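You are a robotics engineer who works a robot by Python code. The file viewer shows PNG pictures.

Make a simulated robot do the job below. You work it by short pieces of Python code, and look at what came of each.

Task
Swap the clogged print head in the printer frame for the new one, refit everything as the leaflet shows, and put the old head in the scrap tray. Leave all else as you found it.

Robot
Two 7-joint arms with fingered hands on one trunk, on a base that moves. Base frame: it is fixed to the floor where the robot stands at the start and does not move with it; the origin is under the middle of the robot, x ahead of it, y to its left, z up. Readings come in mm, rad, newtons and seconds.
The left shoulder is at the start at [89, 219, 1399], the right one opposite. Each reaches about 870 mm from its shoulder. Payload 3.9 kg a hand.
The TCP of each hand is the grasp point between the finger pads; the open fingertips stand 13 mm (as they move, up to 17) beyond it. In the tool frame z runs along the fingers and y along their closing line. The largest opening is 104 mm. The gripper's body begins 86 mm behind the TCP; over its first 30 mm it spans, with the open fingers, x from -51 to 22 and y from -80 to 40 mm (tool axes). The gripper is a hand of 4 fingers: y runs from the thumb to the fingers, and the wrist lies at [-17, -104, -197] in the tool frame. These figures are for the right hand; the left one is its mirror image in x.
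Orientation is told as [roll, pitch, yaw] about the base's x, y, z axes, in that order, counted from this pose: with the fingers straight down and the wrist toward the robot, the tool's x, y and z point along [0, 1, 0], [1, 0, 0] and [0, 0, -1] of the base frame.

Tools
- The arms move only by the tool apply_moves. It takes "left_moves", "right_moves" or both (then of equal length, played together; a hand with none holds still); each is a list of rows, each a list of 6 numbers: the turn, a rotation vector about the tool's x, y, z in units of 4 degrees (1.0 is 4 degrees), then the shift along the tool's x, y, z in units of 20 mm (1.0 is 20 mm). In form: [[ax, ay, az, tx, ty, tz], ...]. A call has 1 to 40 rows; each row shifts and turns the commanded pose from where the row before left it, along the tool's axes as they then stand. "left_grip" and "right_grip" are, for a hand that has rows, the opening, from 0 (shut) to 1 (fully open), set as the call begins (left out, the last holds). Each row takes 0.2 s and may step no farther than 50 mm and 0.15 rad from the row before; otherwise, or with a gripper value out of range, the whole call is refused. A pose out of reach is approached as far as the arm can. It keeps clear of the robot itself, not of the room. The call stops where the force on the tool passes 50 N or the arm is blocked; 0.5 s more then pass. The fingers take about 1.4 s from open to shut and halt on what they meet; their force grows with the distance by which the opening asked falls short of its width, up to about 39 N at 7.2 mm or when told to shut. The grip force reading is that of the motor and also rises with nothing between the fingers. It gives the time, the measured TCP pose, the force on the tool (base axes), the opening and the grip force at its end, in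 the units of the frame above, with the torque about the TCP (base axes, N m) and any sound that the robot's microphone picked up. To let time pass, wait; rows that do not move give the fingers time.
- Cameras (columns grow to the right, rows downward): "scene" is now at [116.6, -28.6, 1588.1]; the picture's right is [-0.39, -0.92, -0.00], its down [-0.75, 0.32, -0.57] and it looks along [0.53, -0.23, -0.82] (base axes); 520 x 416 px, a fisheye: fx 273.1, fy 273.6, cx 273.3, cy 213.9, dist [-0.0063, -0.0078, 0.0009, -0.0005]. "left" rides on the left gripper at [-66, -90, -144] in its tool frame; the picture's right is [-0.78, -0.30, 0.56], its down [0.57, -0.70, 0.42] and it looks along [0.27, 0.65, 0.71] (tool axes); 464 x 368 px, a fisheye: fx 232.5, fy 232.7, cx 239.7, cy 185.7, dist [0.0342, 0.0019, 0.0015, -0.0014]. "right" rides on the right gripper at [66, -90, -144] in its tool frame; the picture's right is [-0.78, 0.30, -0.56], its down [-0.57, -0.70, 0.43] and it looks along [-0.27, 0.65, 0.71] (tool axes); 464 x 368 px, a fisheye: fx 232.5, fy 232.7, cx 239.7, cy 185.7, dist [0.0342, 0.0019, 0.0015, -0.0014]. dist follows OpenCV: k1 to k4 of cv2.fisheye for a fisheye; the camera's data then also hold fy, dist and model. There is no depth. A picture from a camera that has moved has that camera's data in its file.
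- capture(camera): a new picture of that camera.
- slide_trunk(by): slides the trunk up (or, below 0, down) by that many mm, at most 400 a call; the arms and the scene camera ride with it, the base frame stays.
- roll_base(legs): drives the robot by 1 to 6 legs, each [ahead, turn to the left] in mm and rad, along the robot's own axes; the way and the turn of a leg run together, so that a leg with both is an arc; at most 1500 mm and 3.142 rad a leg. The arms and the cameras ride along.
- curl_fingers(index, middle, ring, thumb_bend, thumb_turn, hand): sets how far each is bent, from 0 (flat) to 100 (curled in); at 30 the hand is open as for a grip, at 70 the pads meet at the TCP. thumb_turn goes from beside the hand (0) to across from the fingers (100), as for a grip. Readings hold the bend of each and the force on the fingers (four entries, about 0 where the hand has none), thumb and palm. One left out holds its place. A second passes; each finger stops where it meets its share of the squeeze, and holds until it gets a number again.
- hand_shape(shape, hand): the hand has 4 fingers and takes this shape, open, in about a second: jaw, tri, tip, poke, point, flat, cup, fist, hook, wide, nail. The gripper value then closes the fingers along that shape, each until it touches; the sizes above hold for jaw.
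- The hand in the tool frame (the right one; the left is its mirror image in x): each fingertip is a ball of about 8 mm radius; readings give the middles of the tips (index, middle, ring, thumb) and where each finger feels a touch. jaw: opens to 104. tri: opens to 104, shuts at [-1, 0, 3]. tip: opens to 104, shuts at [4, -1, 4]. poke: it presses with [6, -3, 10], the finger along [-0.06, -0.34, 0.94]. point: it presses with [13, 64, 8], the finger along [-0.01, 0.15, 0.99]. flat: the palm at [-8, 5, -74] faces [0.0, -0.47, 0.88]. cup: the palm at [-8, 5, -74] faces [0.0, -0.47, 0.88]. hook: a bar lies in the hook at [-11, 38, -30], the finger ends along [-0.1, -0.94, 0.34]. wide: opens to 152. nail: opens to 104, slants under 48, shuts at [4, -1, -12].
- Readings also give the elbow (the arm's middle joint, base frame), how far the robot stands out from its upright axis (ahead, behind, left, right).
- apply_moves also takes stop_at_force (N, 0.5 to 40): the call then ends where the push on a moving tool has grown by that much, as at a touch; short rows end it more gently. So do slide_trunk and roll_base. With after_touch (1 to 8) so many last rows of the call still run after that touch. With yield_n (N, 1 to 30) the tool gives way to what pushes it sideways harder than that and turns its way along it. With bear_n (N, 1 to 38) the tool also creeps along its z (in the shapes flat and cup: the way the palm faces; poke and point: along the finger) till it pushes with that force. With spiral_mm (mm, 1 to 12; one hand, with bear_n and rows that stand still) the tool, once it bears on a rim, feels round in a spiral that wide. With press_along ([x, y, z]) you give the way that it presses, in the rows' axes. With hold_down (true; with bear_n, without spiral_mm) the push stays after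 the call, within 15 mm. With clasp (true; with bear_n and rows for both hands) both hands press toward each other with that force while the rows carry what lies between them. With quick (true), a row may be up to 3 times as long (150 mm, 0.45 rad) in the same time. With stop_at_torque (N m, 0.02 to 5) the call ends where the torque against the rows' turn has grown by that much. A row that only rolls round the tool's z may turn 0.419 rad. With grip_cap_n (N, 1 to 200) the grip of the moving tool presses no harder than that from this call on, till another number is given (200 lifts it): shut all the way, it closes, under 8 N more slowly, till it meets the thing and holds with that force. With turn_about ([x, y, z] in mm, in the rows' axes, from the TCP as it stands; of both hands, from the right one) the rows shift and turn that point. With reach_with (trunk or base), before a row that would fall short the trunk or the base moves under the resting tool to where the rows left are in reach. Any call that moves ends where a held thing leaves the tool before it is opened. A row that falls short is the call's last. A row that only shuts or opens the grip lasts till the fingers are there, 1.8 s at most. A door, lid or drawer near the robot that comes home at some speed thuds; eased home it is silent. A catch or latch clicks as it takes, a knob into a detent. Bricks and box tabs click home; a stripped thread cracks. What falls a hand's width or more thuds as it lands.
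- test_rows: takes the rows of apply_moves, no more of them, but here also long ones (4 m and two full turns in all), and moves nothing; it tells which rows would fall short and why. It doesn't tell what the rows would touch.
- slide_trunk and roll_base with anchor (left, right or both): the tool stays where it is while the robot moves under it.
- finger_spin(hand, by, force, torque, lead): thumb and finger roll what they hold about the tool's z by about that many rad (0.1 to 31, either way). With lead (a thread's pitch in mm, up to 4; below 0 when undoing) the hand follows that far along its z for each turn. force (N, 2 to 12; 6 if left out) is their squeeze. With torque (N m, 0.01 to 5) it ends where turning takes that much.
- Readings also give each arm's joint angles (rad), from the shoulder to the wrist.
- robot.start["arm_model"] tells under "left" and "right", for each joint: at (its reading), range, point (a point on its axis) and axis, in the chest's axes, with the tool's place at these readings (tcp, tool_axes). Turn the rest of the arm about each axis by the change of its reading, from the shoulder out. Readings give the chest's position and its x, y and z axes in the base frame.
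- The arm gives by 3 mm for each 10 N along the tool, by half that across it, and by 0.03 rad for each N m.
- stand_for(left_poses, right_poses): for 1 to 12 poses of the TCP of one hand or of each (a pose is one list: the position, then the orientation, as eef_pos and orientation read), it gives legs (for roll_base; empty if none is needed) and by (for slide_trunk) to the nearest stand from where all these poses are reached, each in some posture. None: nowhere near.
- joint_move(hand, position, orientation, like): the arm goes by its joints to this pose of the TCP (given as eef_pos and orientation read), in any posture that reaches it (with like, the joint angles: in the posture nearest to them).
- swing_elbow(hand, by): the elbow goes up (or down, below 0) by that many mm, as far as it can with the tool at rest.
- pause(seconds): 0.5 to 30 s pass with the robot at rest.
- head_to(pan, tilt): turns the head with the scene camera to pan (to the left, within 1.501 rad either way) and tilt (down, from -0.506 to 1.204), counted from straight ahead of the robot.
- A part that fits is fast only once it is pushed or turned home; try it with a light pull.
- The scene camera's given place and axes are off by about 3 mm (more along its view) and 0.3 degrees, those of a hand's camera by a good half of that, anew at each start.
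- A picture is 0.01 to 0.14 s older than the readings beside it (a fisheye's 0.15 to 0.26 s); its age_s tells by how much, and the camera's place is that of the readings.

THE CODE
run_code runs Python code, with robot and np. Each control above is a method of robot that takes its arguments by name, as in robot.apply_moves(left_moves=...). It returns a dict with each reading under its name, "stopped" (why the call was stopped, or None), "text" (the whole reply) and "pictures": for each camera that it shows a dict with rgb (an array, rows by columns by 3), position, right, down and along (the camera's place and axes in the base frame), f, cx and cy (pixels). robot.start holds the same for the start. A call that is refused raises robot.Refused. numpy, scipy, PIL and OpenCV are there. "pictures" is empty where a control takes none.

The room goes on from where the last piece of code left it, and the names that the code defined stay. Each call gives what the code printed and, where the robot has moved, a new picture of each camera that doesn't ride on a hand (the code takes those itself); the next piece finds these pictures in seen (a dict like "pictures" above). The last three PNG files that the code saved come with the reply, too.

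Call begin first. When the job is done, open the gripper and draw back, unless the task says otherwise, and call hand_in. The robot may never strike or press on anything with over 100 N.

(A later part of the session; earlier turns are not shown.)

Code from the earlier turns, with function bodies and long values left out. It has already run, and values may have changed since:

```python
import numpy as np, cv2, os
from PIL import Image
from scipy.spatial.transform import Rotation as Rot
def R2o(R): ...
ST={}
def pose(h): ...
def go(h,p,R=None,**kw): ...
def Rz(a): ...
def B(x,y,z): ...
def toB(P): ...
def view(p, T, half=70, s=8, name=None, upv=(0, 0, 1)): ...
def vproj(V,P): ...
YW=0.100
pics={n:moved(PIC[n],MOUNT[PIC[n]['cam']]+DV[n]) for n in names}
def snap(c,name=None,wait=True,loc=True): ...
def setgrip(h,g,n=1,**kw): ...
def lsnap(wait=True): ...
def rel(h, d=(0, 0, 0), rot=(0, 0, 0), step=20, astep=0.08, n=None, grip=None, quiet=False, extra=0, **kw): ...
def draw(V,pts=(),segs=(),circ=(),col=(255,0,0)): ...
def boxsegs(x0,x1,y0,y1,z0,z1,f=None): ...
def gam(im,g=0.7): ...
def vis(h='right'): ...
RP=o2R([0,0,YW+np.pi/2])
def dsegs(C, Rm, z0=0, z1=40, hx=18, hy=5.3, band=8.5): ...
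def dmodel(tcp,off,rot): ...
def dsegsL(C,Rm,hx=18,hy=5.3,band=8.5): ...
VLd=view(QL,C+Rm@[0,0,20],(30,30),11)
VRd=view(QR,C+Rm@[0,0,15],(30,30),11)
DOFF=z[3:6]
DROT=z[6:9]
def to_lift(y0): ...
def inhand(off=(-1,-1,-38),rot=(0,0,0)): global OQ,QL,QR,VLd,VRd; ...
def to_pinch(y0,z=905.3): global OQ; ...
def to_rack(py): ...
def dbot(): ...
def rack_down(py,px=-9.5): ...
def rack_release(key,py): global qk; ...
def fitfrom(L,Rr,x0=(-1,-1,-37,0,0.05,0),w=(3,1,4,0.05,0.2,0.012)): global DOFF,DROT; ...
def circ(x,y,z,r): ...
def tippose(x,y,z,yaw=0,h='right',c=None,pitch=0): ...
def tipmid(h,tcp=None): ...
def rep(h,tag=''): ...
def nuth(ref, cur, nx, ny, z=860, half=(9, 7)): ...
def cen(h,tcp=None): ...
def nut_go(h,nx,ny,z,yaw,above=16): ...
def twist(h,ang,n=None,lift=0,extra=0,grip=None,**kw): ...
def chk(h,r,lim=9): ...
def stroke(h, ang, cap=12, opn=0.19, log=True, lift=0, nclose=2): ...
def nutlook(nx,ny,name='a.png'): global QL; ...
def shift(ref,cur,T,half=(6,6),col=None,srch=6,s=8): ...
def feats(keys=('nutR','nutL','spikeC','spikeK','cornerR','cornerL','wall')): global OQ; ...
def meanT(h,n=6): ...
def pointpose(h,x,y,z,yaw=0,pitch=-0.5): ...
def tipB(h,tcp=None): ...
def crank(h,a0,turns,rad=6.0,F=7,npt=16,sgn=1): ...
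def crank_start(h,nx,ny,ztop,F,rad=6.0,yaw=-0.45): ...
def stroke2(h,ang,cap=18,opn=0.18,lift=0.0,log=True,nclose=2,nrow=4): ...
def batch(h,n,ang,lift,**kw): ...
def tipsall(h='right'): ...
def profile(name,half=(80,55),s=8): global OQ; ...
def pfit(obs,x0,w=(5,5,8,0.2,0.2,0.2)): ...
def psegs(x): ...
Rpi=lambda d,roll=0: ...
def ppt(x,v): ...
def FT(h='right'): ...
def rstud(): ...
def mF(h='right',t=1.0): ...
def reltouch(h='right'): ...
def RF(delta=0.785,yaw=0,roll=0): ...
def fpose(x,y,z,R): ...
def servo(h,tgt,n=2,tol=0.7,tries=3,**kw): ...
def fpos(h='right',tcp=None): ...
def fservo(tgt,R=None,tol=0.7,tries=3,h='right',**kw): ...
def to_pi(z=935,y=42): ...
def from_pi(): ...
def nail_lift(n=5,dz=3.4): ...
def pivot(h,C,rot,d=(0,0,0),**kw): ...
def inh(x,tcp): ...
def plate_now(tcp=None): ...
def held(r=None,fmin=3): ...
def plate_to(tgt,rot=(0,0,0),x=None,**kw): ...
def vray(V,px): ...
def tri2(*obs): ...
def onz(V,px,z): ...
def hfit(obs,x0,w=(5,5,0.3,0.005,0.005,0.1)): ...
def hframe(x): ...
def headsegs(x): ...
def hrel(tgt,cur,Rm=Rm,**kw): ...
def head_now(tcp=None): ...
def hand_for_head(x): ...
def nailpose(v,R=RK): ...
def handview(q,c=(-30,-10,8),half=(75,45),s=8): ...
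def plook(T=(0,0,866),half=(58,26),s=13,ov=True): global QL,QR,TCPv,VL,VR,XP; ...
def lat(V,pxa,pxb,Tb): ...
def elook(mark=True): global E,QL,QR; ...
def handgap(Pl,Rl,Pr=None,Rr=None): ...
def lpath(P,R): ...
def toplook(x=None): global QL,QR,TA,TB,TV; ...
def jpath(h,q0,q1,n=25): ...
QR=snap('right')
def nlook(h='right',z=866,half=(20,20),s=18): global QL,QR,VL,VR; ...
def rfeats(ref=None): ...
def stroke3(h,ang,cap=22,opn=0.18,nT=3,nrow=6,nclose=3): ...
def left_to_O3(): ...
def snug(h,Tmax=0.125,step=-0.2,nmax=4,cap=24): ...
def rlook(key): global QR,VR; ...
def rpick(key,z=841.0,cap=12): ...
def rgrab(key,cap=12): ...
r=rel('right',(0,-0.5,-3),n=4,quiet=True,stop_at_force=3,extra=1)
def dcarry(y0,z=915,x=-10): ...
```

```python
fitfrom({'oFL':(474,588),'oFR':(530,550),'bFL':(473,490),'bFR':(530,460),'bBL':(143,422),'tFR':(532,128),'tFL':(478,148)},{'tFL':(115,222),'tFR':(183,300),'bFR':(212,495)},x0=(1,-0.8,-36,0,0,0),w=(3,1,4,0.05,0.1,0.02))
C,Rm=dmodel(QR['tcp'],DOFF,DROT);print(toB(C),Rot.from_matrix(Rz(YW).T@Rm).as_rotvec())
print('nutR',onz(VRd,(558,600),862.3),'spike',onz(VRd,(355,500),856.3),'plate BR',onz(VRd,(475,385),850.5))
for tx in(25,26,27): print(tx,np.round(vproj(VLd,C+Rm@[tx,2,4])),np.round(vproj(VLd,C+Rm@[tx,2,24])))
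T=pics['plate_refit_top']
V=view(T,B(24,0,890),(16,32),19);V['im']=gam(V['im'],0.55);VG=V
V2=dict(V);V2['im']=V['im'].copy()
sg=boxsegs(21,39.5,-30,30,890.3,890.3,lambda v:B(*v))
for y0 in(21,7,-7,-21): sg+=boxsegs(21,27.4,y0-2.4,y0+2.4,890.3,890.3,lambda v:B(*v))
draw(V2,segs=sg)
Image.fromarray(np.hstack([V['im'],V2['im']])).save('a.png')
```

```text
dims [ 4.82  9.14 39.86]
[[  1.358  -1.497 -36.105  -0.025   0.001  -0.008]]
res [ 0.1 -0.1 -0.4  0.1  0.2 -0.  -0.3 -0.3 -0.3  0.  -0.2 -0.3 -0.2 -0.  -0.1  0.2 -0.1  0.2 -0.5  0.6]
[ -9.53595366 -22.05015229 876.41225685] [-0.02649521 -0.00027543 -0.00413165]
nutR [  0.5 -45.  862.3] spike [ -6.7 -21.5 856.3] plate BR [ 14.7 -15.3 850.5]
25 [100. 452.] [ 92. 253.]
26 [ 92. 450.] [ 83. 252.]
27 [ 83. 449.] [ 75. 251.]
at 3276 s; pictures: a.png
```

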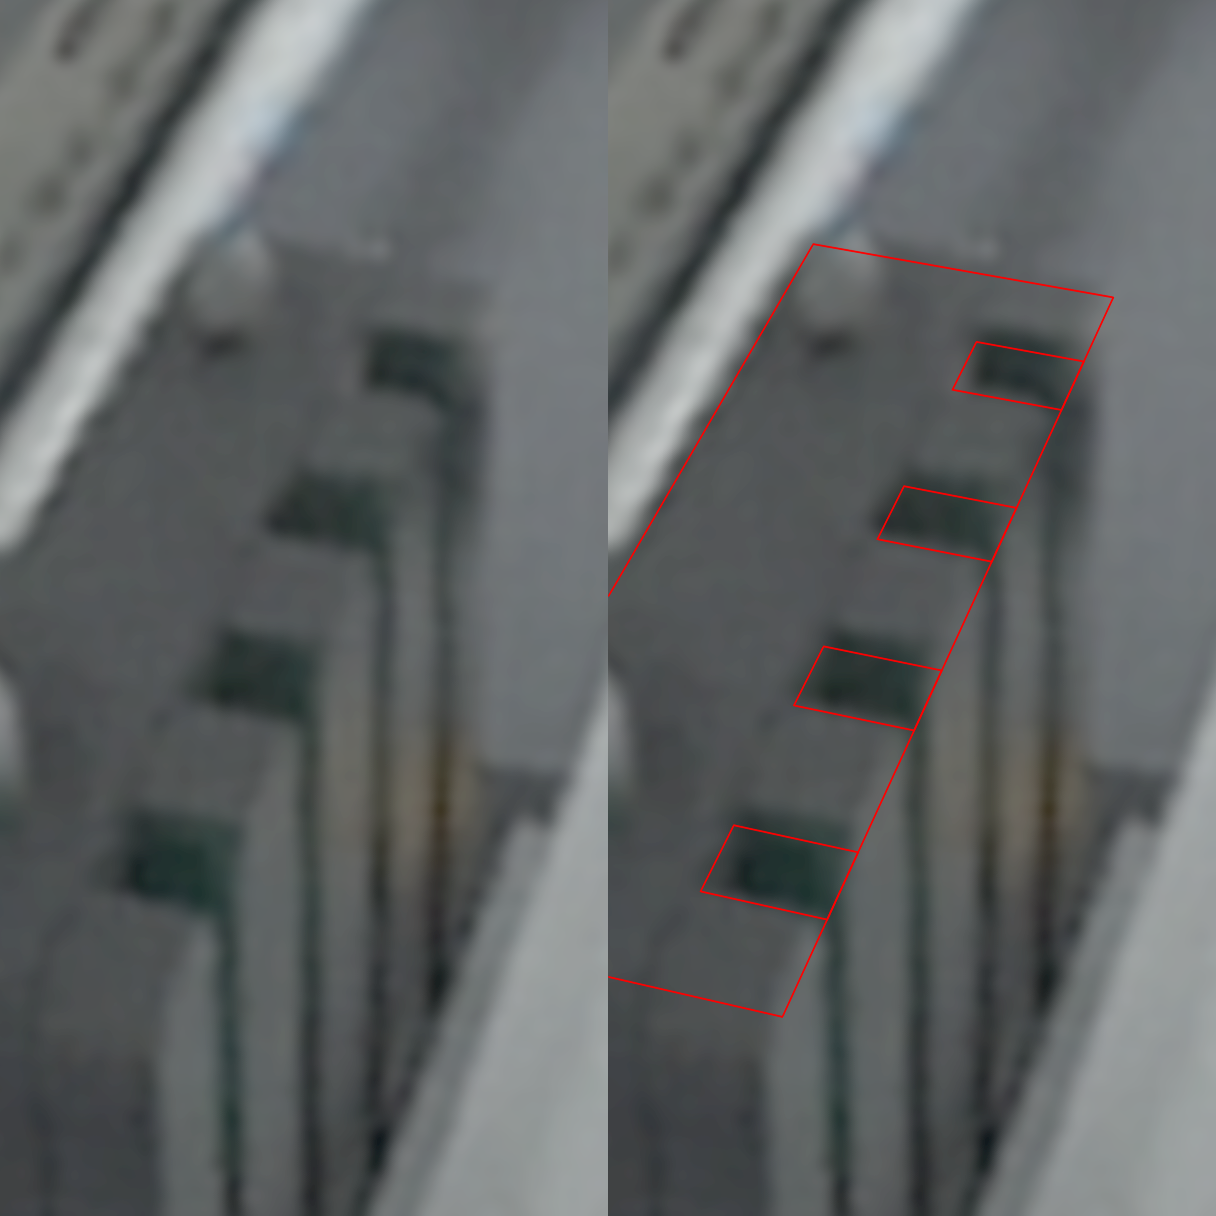

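```python
def dnow(tcp=None):
    C,Rm=dmodel(tcp or QR['tcp'],DOFF,DROT);return toB(C),Rot.from_matrix(Rz(YW).T@Rm).as_rotvec()
def dlook(y0,ov=True):
    global QR,QL,VLd,VRd
    QR=snap('right');QL=lsnap(False)
    c,rv=dnow();ck,_=dnow(pose('right'));print('bottom vis',c.round(1),'kin',ck.round(1),'rot',rv.round(3))
    C,Rm=dmodel(QR['tcp'],DOFF,DROT)
    VLd=view(QL,B(3,y0,872),(32,32),11);VRd=view(QR,B(0,y0,868),(32,32),11)
    VLd['im']=gam(VLd['im'],0.65);VRd['im']=gam(VRd['im'],0.6)
    a=np.hstack([VLd['im'],VRd['im']])
    draw(VLd,segs=dsegsL(C,Rm,hy=4.8,band=9));draw(VRd,[B(0.6,-45,862.3),B(0.6,45,862.3)],segs=dsegs(C,Rm,hy=4.8,band=9))
    Image.fromarray(np.vstack([a,np.hstack([VLd['im'],VRd['im']])]) if ov else a).save('a.png');return c,rv
c,rv=dnow()
r=pivot('right',c,-rv*[1,0,0.5],(2.0,-21.4-c[1],865-c[2]),n=5,extra=1,stop_at_force=3);held(r);rep('right')
c,rv=dlook(-21)
```

```text
B [ -9.  -21.2 900.5] yaw 1.58 F [ 0.3 -0.8  0.3] Tz -0.02 gap 5.1 ff [6.0, 4.7, 0.0, 0.1, 10.9] [] 
locate right 4 near 2 med 0.1 dtcp [-1.9 -0.1 -1. ] drot [ 0.0013 -0.0006 -0.0033]
bottom vis [ -7.5 -21.5 865.2] kin [ -7.4 -21.9 864.3] rot [ 0.001 -0.006 -0.005]
at 3279 s; pictures: scene, a.png
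```

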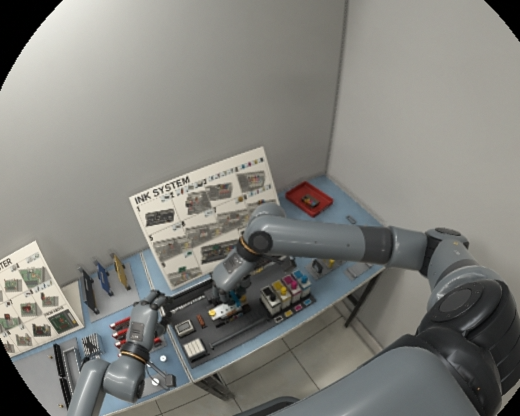

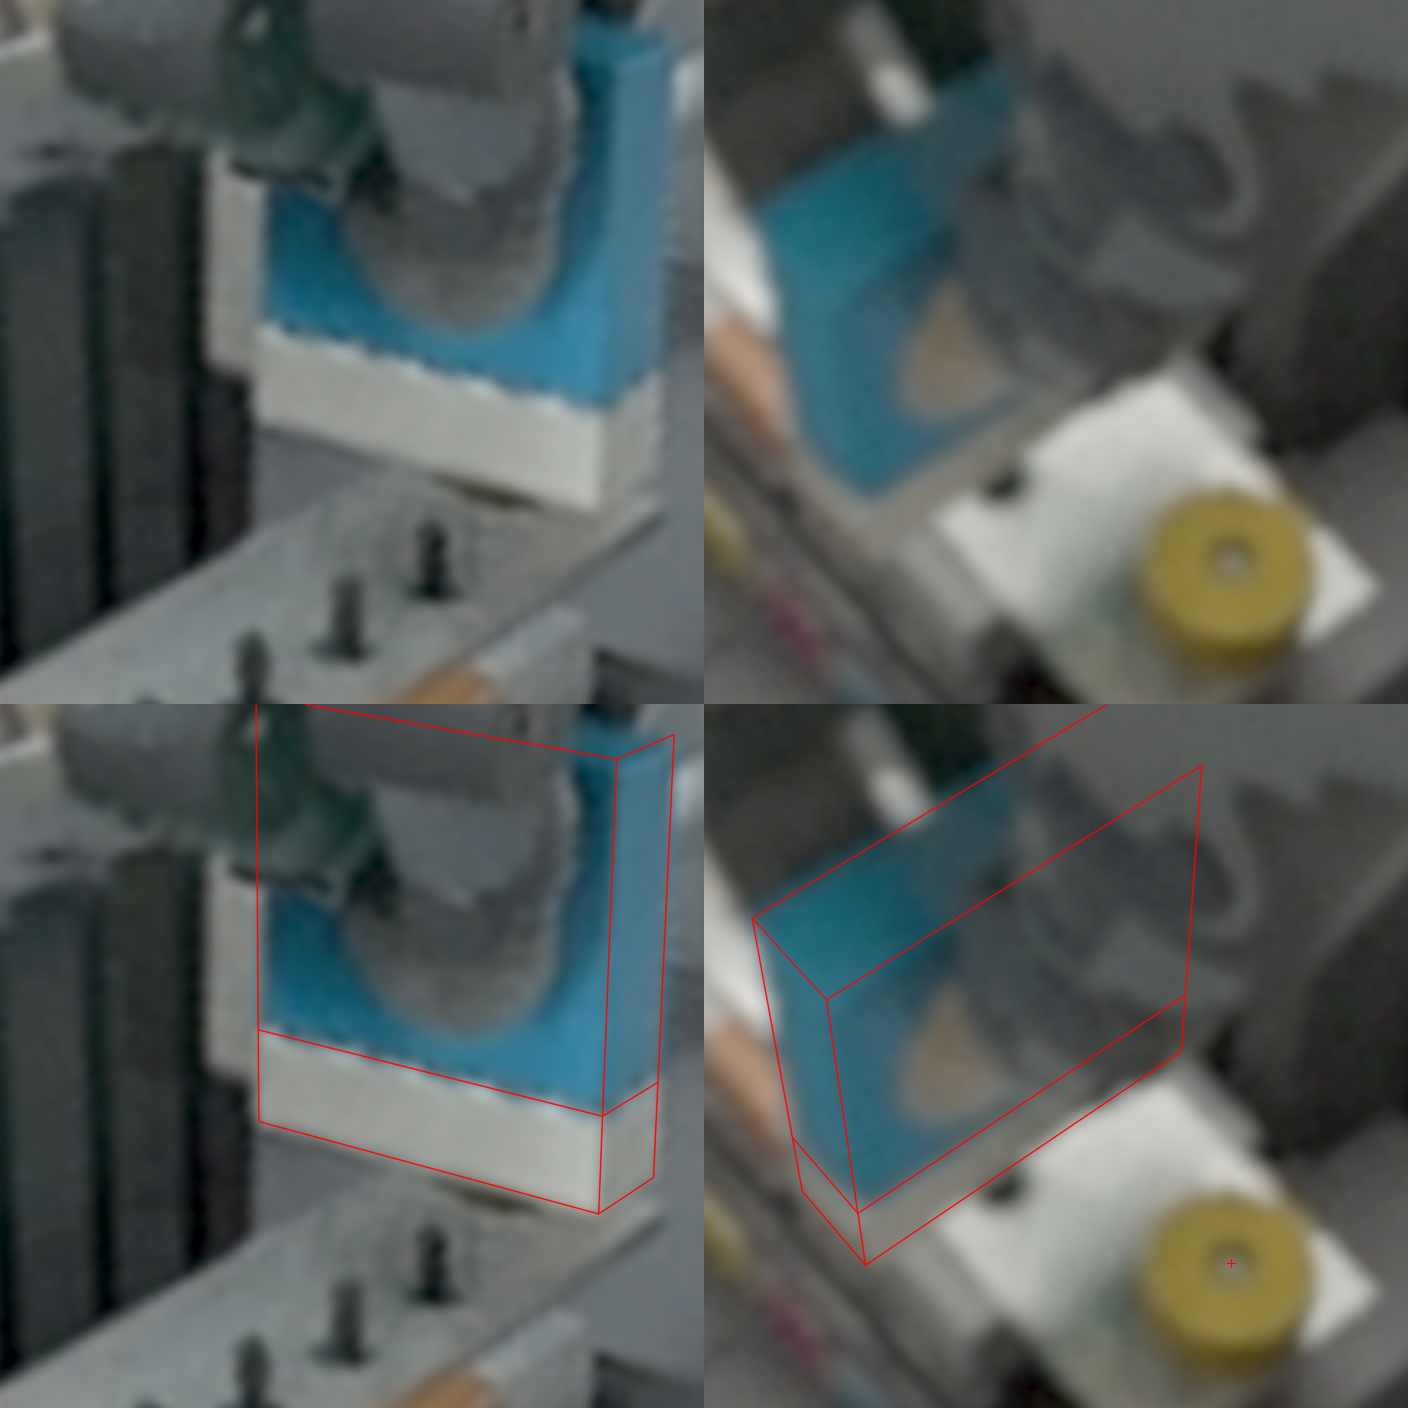

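```python
r=rel('right',(6,0.1,0),n=8,stop_at_force=2.2,quiet=True,extra=1);rep('right')
c,rv=dlook(-21)
```

```text
B [ -3.4 -21.4 901.5] yaw 1.58 F [-0.9  0.9 -0.2] Tz -0.02 gap 5.0 ff [6.3, 4.5, 0.0, 0.0, 10.9] [] stopped in row 8 (right hand): the force on the tool changed by as much as was asked; the commanded pose now lies on the row's line, as far along as the tool got
locate right 5 near 2 med 0.15 dtcp [-1.8 -0.6  0.7] drot [ 0.0014 -0.0027 -0.004 ]
bottom vis [ -3.5 -21.7 865.4] kin [ -1.9 -22.1 865.3] rot [-0.    -0.007 -0.006]
at 3281 s; pictures: scene, a.png
```

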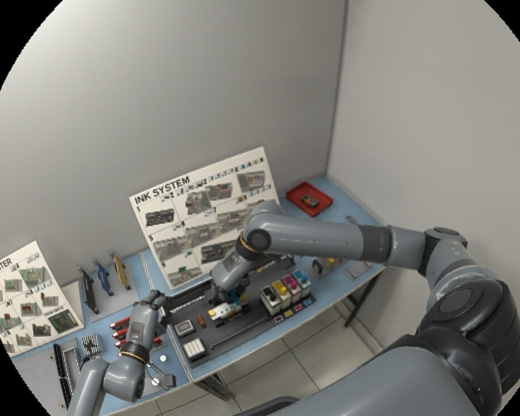

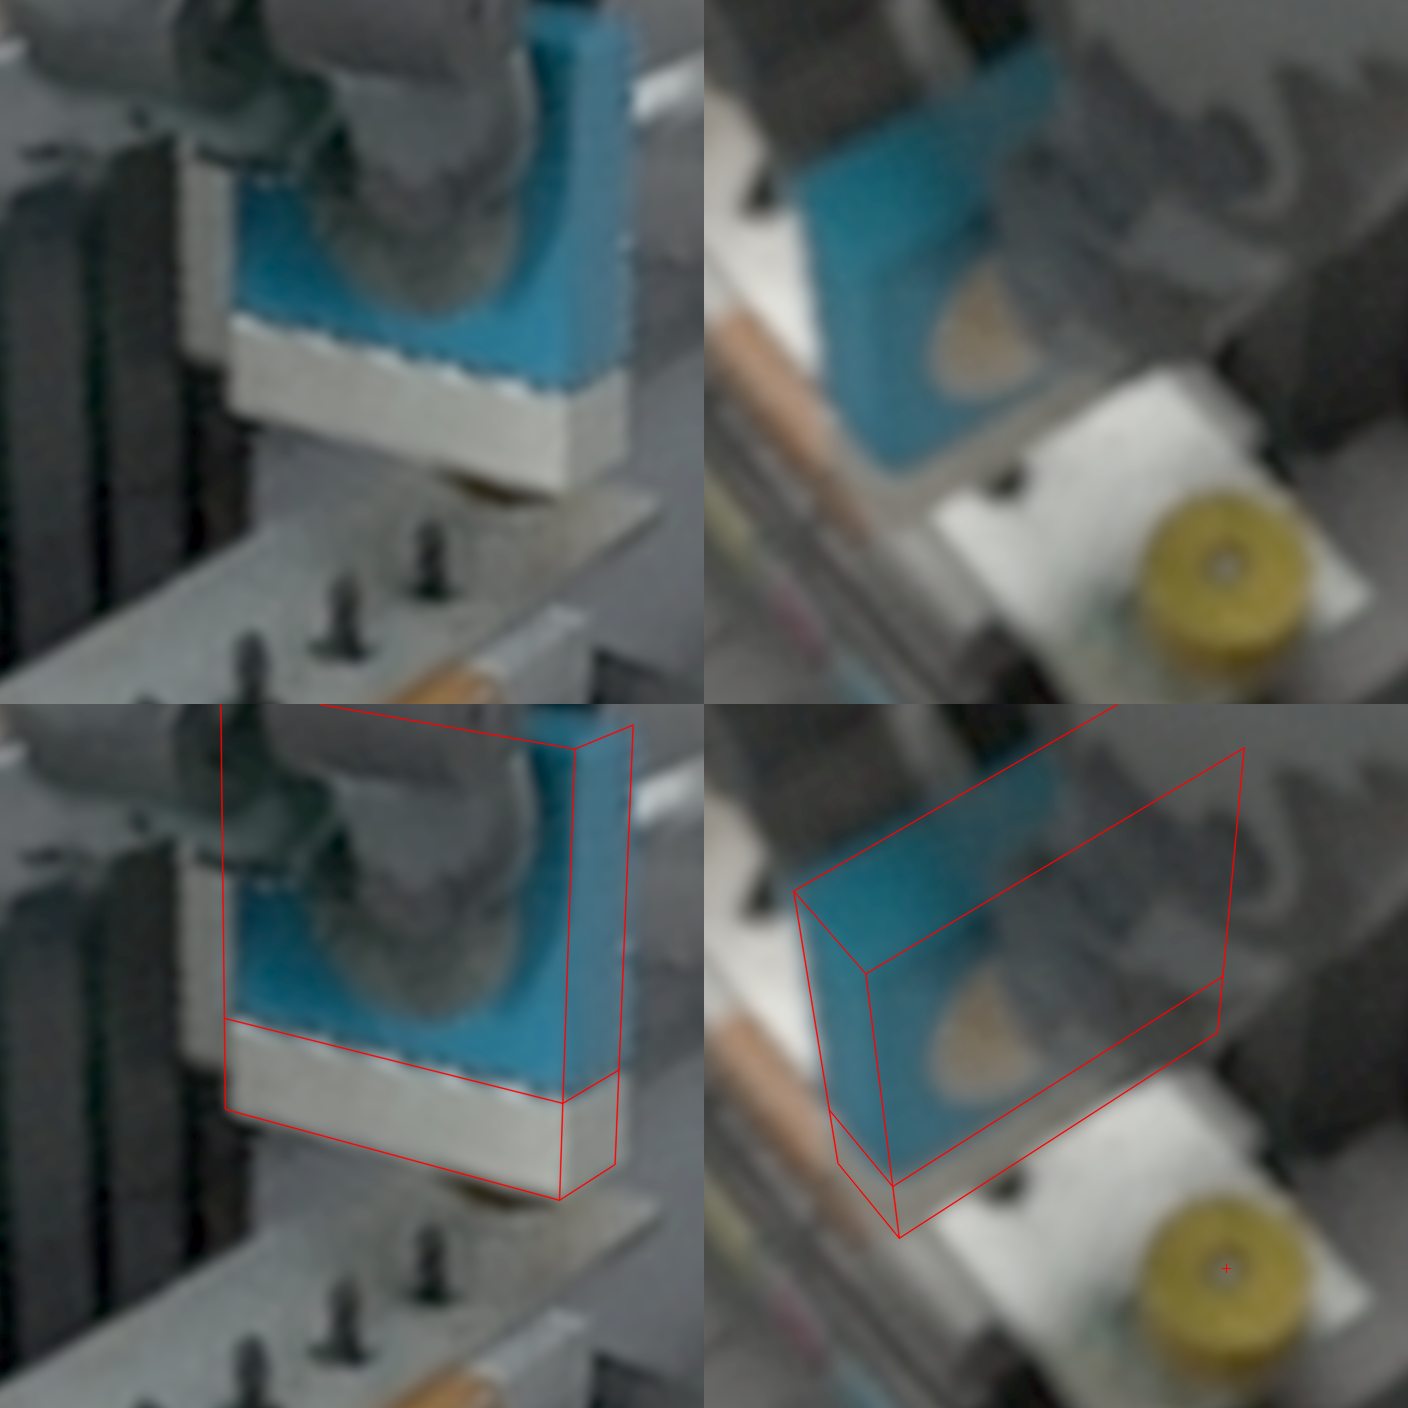

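```python
r=rel('right',(0,0.6,0),n=2,quiet=True)
r=rel('right',(3.5,0,0),n=6,stop_at_force=2.5,quiet=True,extra=1);rep('right')
c,rv=dlook(-21)
```

```text
B [ -3.2 -21.  901.7] yaw 1.58 F [-1.  -0.7  0.7] Tz -0.02 gap 5.0 ff [7.1, 4.7, 0.0, 0.1, 12.0] [] stopped in row 6 (right hand): the force on the tool changed by as much as was asked; the commanded pose now lies on the row's line, as far along as the tool got
locate right 5 near 2 med 0.18 dtcp [-2.8  0.8  0. ] drot [ 0.0029 -0.0021 -0.0031]
bottom vis [ -3.3 -21.3 865.6] kin [ -1.7 -21.7 865.5] rot [-0.001 -0.007 -0.006]
at 3284 s; pictures: scene, a.png
```

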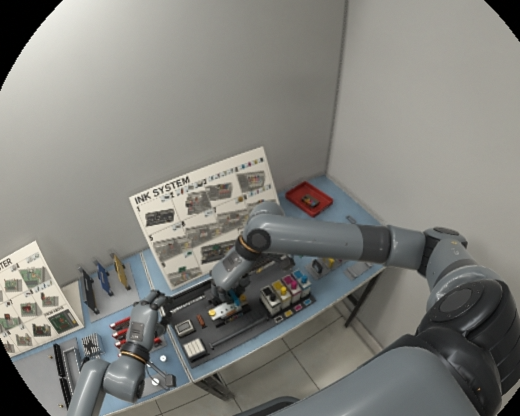

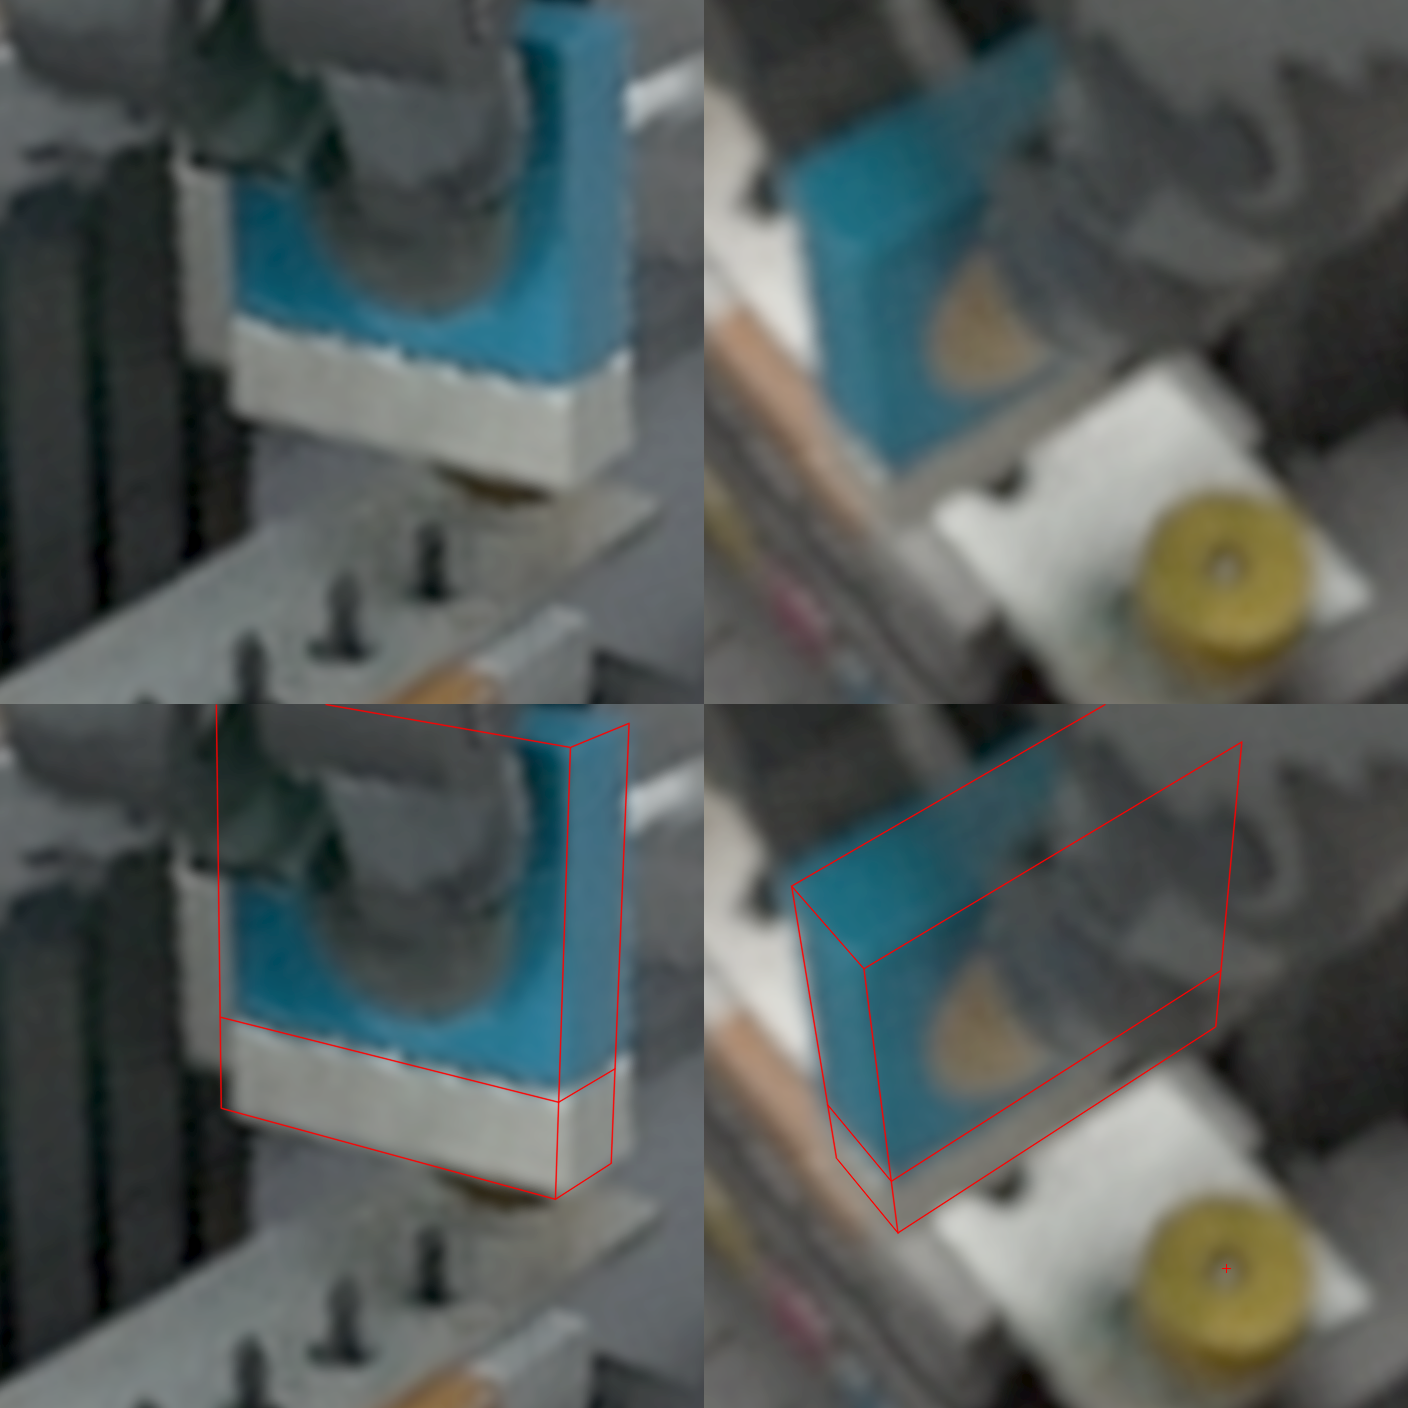

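```python
def zoomtail(y0,z=872):
    V=view(QL,B(21.5,y0,z),(12,22),26);V['im']=gam(V['im'],0.5)
    V0=view(pics['nuts_tight_O3'],B(21.5,y0,z),(12,22),26);V0['im']=gam(V0['im'],0.5)
    for W in(V,V0): draw(W,[B(21.5,y0-0.4+dy,zz) for dy in(2.6,-2.6) for zz in(858,890.3)])
    Image.fromarray(np.hstack([V['im'],V0['im']])).save('a.png');return V
V=zoomtail(-21)
```

```text
at 3284 s; pictures: a.png
```

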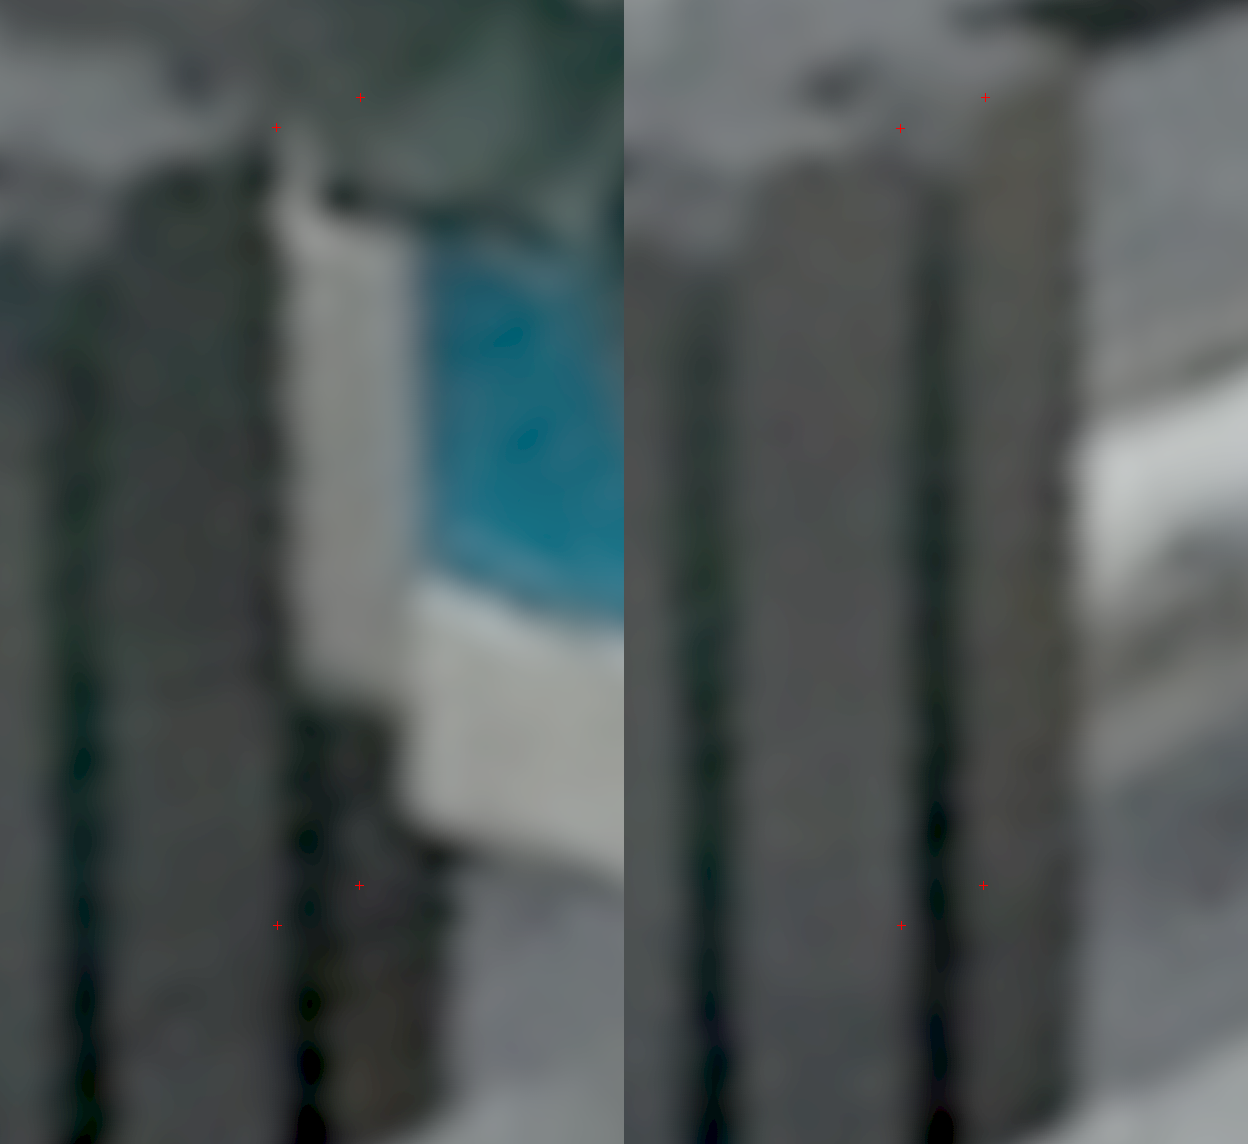

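```python
r=rel('right',(-2.0,-1.1,0),n=3,quiet=True,extra=1);rep('right')
inhand(off=DOFF,rot=DROT)
```

```text
B [ -4.  -21.2 901. ] yaw 1.58 F [ 0.4 -0.1 -0.4] Tz 0.02 gap 5.1 ff [6.6, 5.0, 0.0, 0.0, 11.7] [] 
locate left 41 near 1 med 0.08 dtcp [-0.6 -2.3  0.6] drot [0.0021 0.0007 0.0009]
locate right 5 near 2 med 0.16 dtcp [-1.6 -0.1  0.4] drot [ 0.0009 -0.0022 -0.0037]
at 3285 s; pictures: scene, a.png, b.png
```

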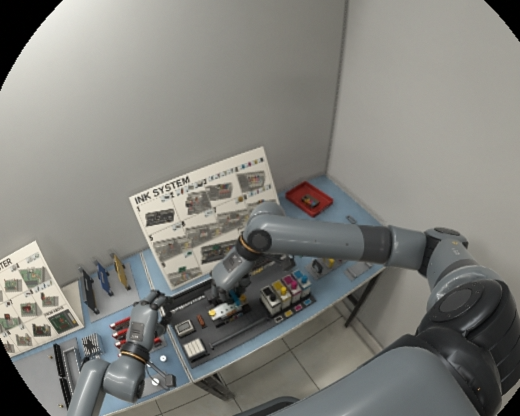

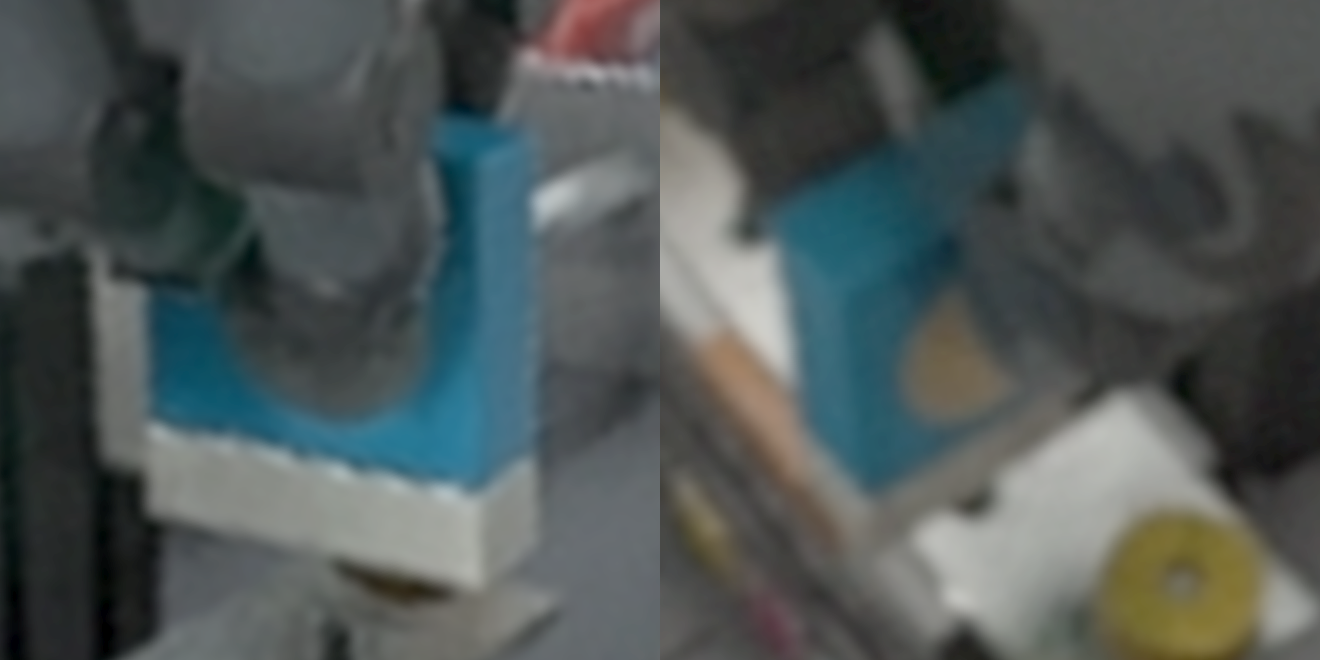

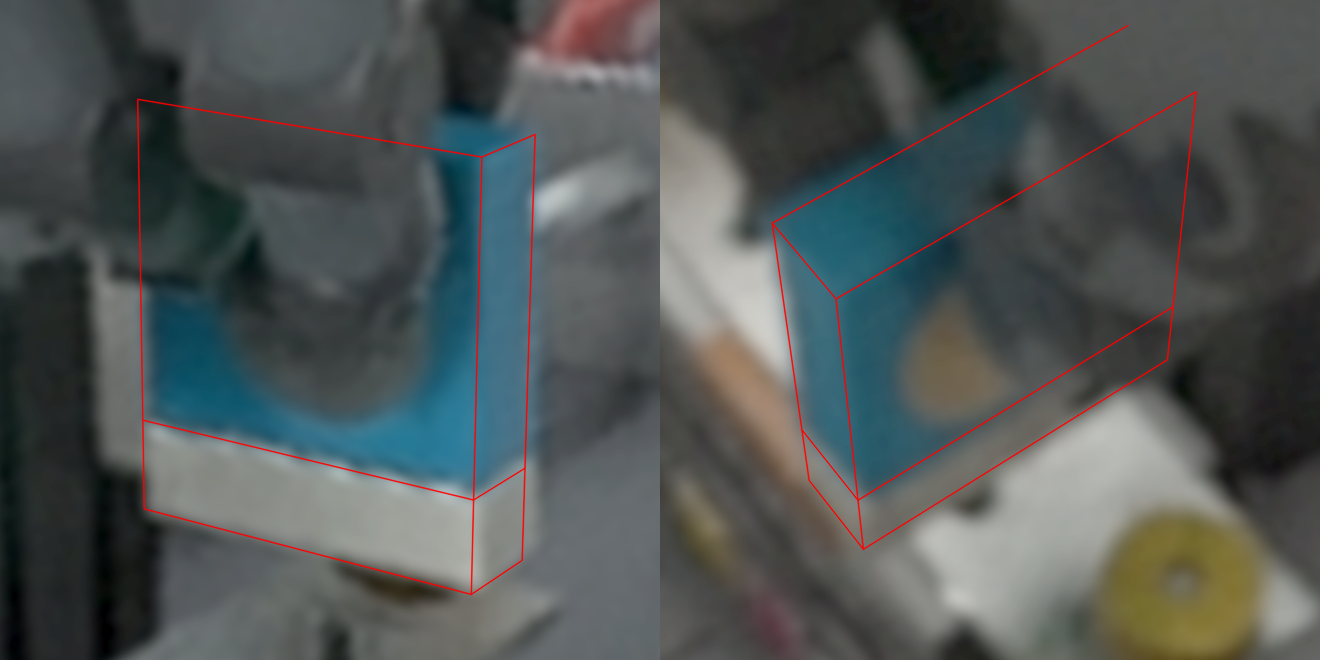

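```python
fitfrom({'oFL':(484,588),'oFR':(538,548),'bFL':(482,490),'bFR':(538,455),'bBL':(148,422),'tFR':(536,128),'tFL':(478,152),'oBL':(147,515)},{'tFL':(112,218),'tFR':(180,292),'bFR':(208,494)},x0=(1,-0.8,-36,0,0,0),w=(3,1,4,0.05,0.1,0.02))
c,rv=dnow();print(c,rv)
C,Rm=dmodel(QR['tcp'],DOFF,DROT);print('tail',toB(C+Rm@[26.2,0,4]),toB(C+Rm@[26.2,0,25]))
top=toB(C+Rm@[26.2,0,25])
r=pivot('right',top,-rv*[1,1,0],(-0.5,-22.0-top[1],0),n=3,extra=1);rep('right')
c,rv=dlook(-21);V=zoomtail(-21);C,Rm=dmodel(QR['tcp'],DOFF,DROT);print('tail',toB(C+Rm@[26.2,0,4]),toB(C+Rm@[26.2,0,25]))
```

```text
dims [ 4.86  9.36 39.8 ]
[[  0.627  -1.965 -35.833  -0.047   0.026   0.015]]
res [-0.1 -0.1 -0.4  0.1 -0.  -0.1 -0.4 -0.2 -0.3 -0.  -0.3 -0.2  0.1  0.   0.3 -0.1 -0.1 -0.1  0.1  0.2 -0.8  0.8]
[ -5.31971111 -22.17261804 865.73297539] [-0.02127342  0.01739622  0.01797533]
tail [ 20.94090006 -21.62089286 869.27075724] [ 21.30214016 -21.17094832 890.26282849]
 B [ -6.4 -24.2 900.7] yaw 1.57 F [-0.   1.5 -0.6] Tz -0.01 gap 5.1 ff [6.4, 5.1, 0.0, 0.1, 11.4] [] 
locate right 4 near 2 med 0.08 dtcp [-1.7  0.7  0.4] drot [ 0.0036 -0.0018 -0.0037]
bottom vis [ -6.  -22.7 865.2] kin [ -5.2 -24.7 864.8] rot [0.001 0.005 0.018]
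tail [ 20.24133074 -22.27380998 869.03485627] [ 20.34093796 -22.29102667 890.03461299]
at 3287 s; pictures: scene, a.png
```

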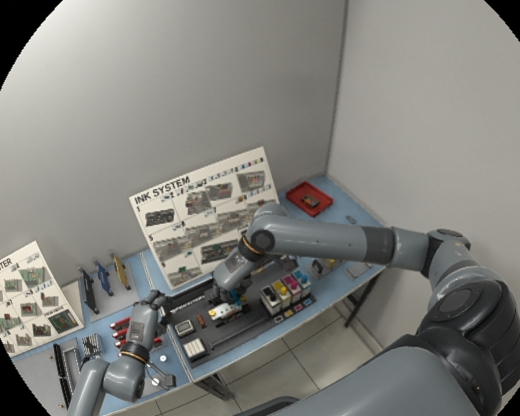

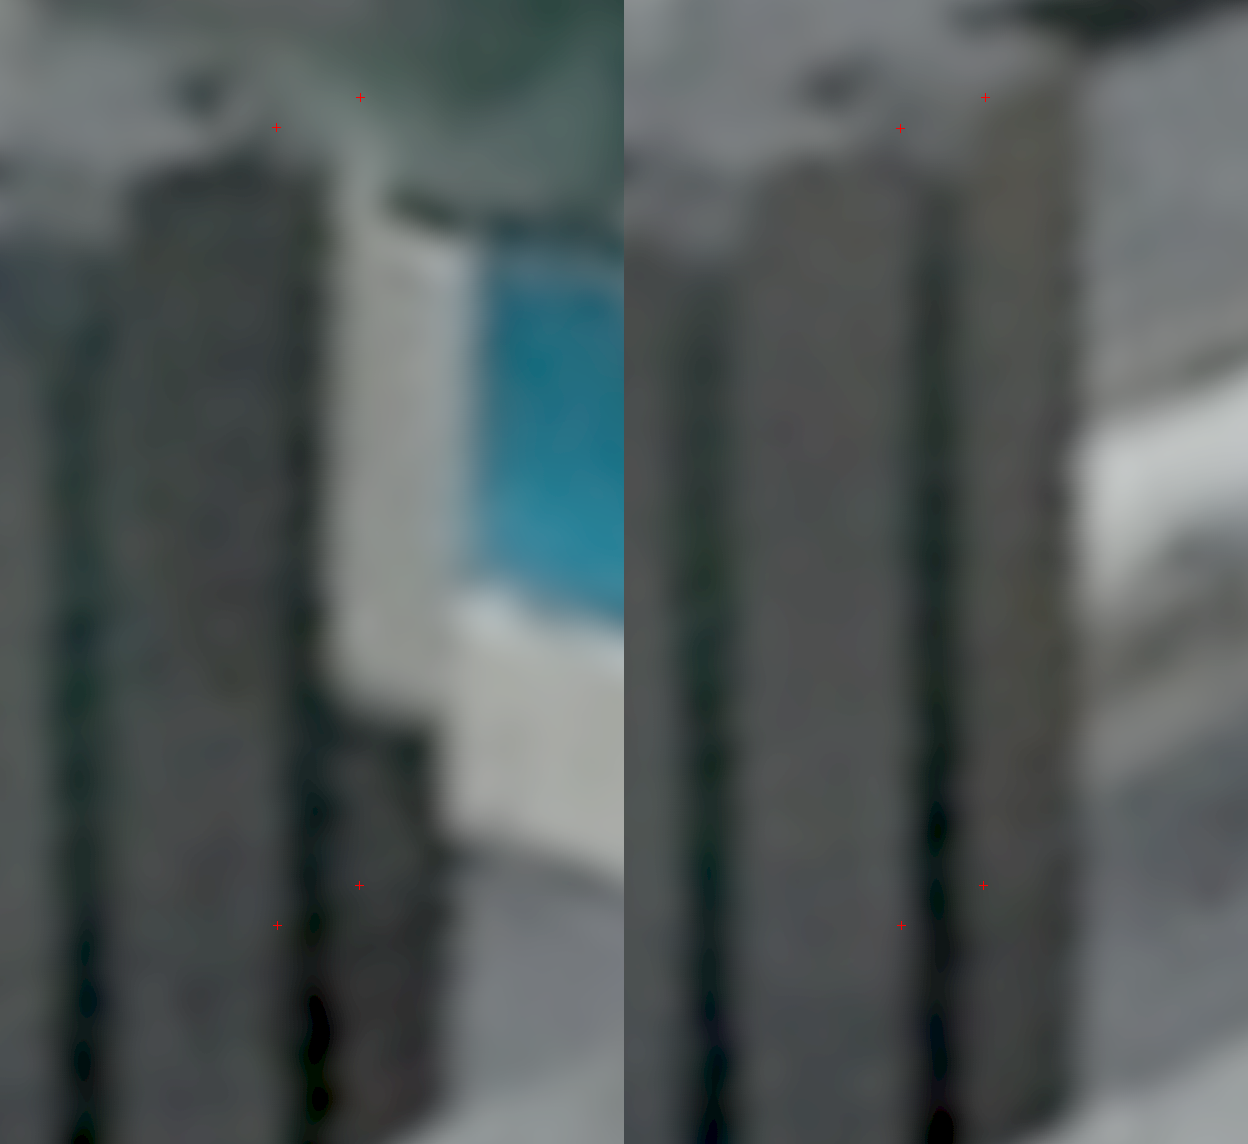

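```python
r=rel('right',(4.5,0.3,0),n=8,stop_at_force=2.2,quiet=True,extra=1);rep('right')
c,rv=dlook(-21);V=zoomtail(-21);C,Rm=dmodel(QR['tcp'],DOFF,DROT);print('tail',toB(C+Rm@[26.2,0,4]),toB(C+Rm@[26.2,0,25]))
```

```text
B [ -3.6 -22.9 900.8] yaw 1.57 F [-0.4 -1.1  0.2] Tz 0.02 gap 5.1 ff [6.6, 4.8, 0.1, 0.0, 11.3] [] stopped in row 7 (right hand): the force on the tool changed by as much as was asked; the commanded pose now lies on the row's line, as far along as the tool got
locate right 5 near 2 med 0.16 dtcp [-0.9  0.3  0.8] drot [ 0.0026 -0.0011 -0.0046]
bottom vis [ -3.8 -23.1 865.1] kin [ -2.3 -23.3 864.8] rot [-0.     0.005  0.018]
tail [ 22.38654587 -22.59437588 868.95967659] [ 22.48165435 -22.58664024 889.95945979]
at 3289 s; pictures: scene, a.png
```

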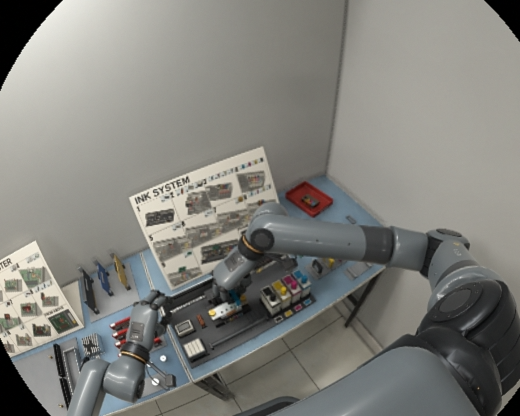

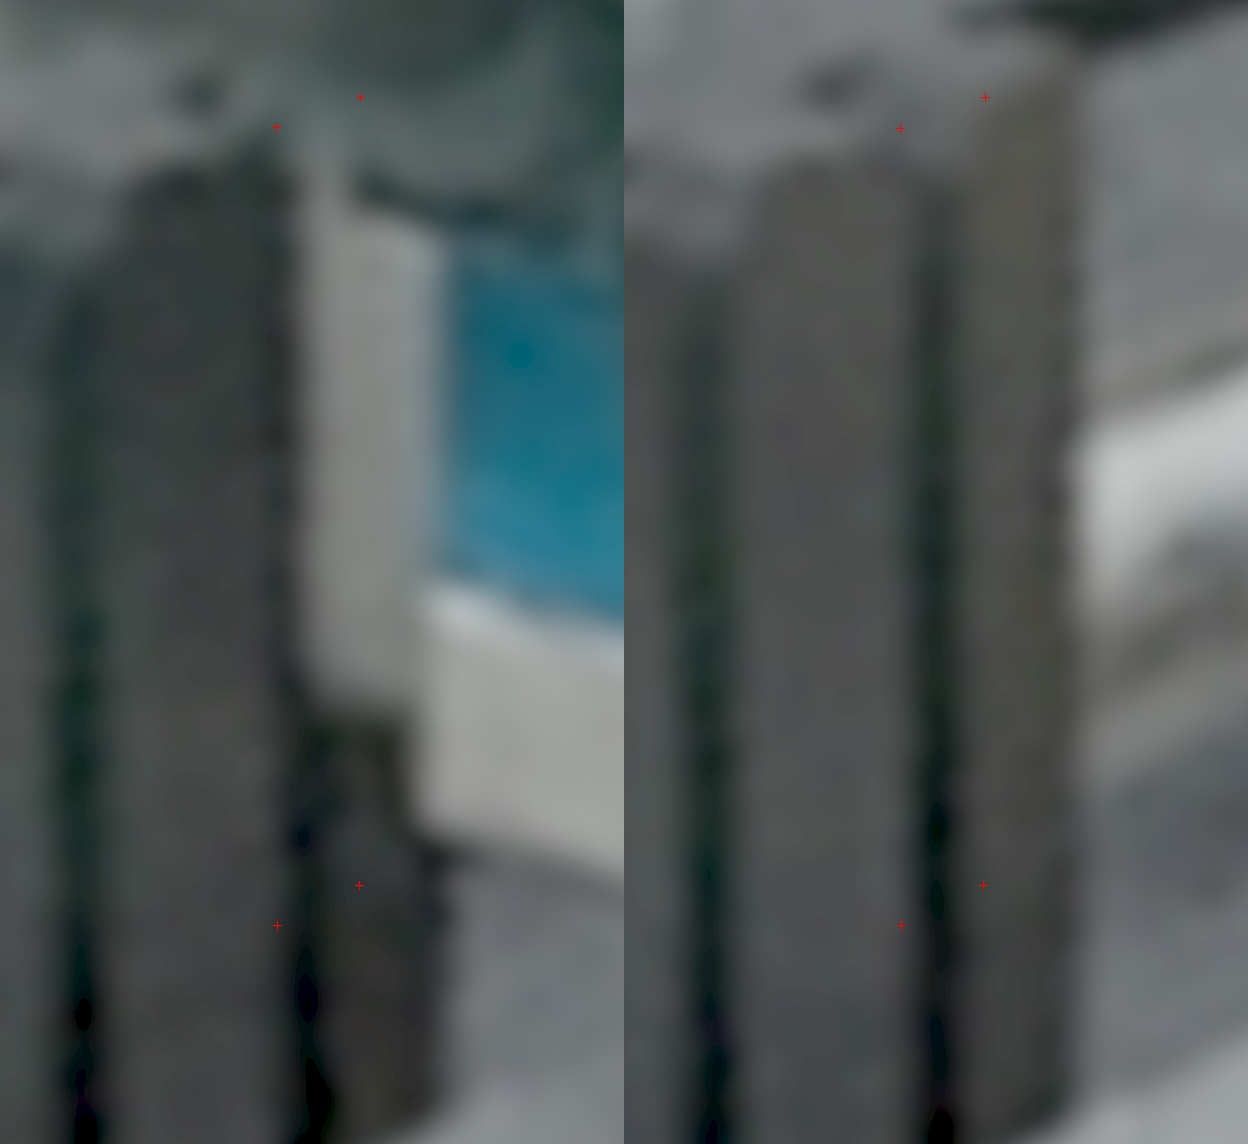

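```python
r=rel('right',(0.8,0.8,0),n=4,quiet=True,extra=1);rep('right')
c,rv=dlook(-21);V=zoomtail(-21);C,Rm=dmodel(QR['tcp'],DOFF,DROT);print('tail',toB(C+Rm@[26.2,0,4]),toB(C+Rm@[26.2,0,25]))
```

```text
B [ -3.3 -22.7 900.3] yaw 1.57 F [-1.9 -0.5 -0.5] Tz 0.0 gap 6.0 ff [6.5, 4.6, 0.0, 0.1, 11.0] [] 
locate right 5 near 2 med 0.18 dtcp [-2.2  0.6 -0.1] drot [ 0.0023 -0.0024 -0.0036]
bottom vis [ -3.5 -22.2 865. ] kin [ -2.  -23.  864.4] rot [-0.     0.005  0.017]
tail [ 22.73702474 -21.72485775 868.90023944] [ 22.83548615 -21.72367823 889.90000858]
at 3291 s; pictures: scene, a.png
```

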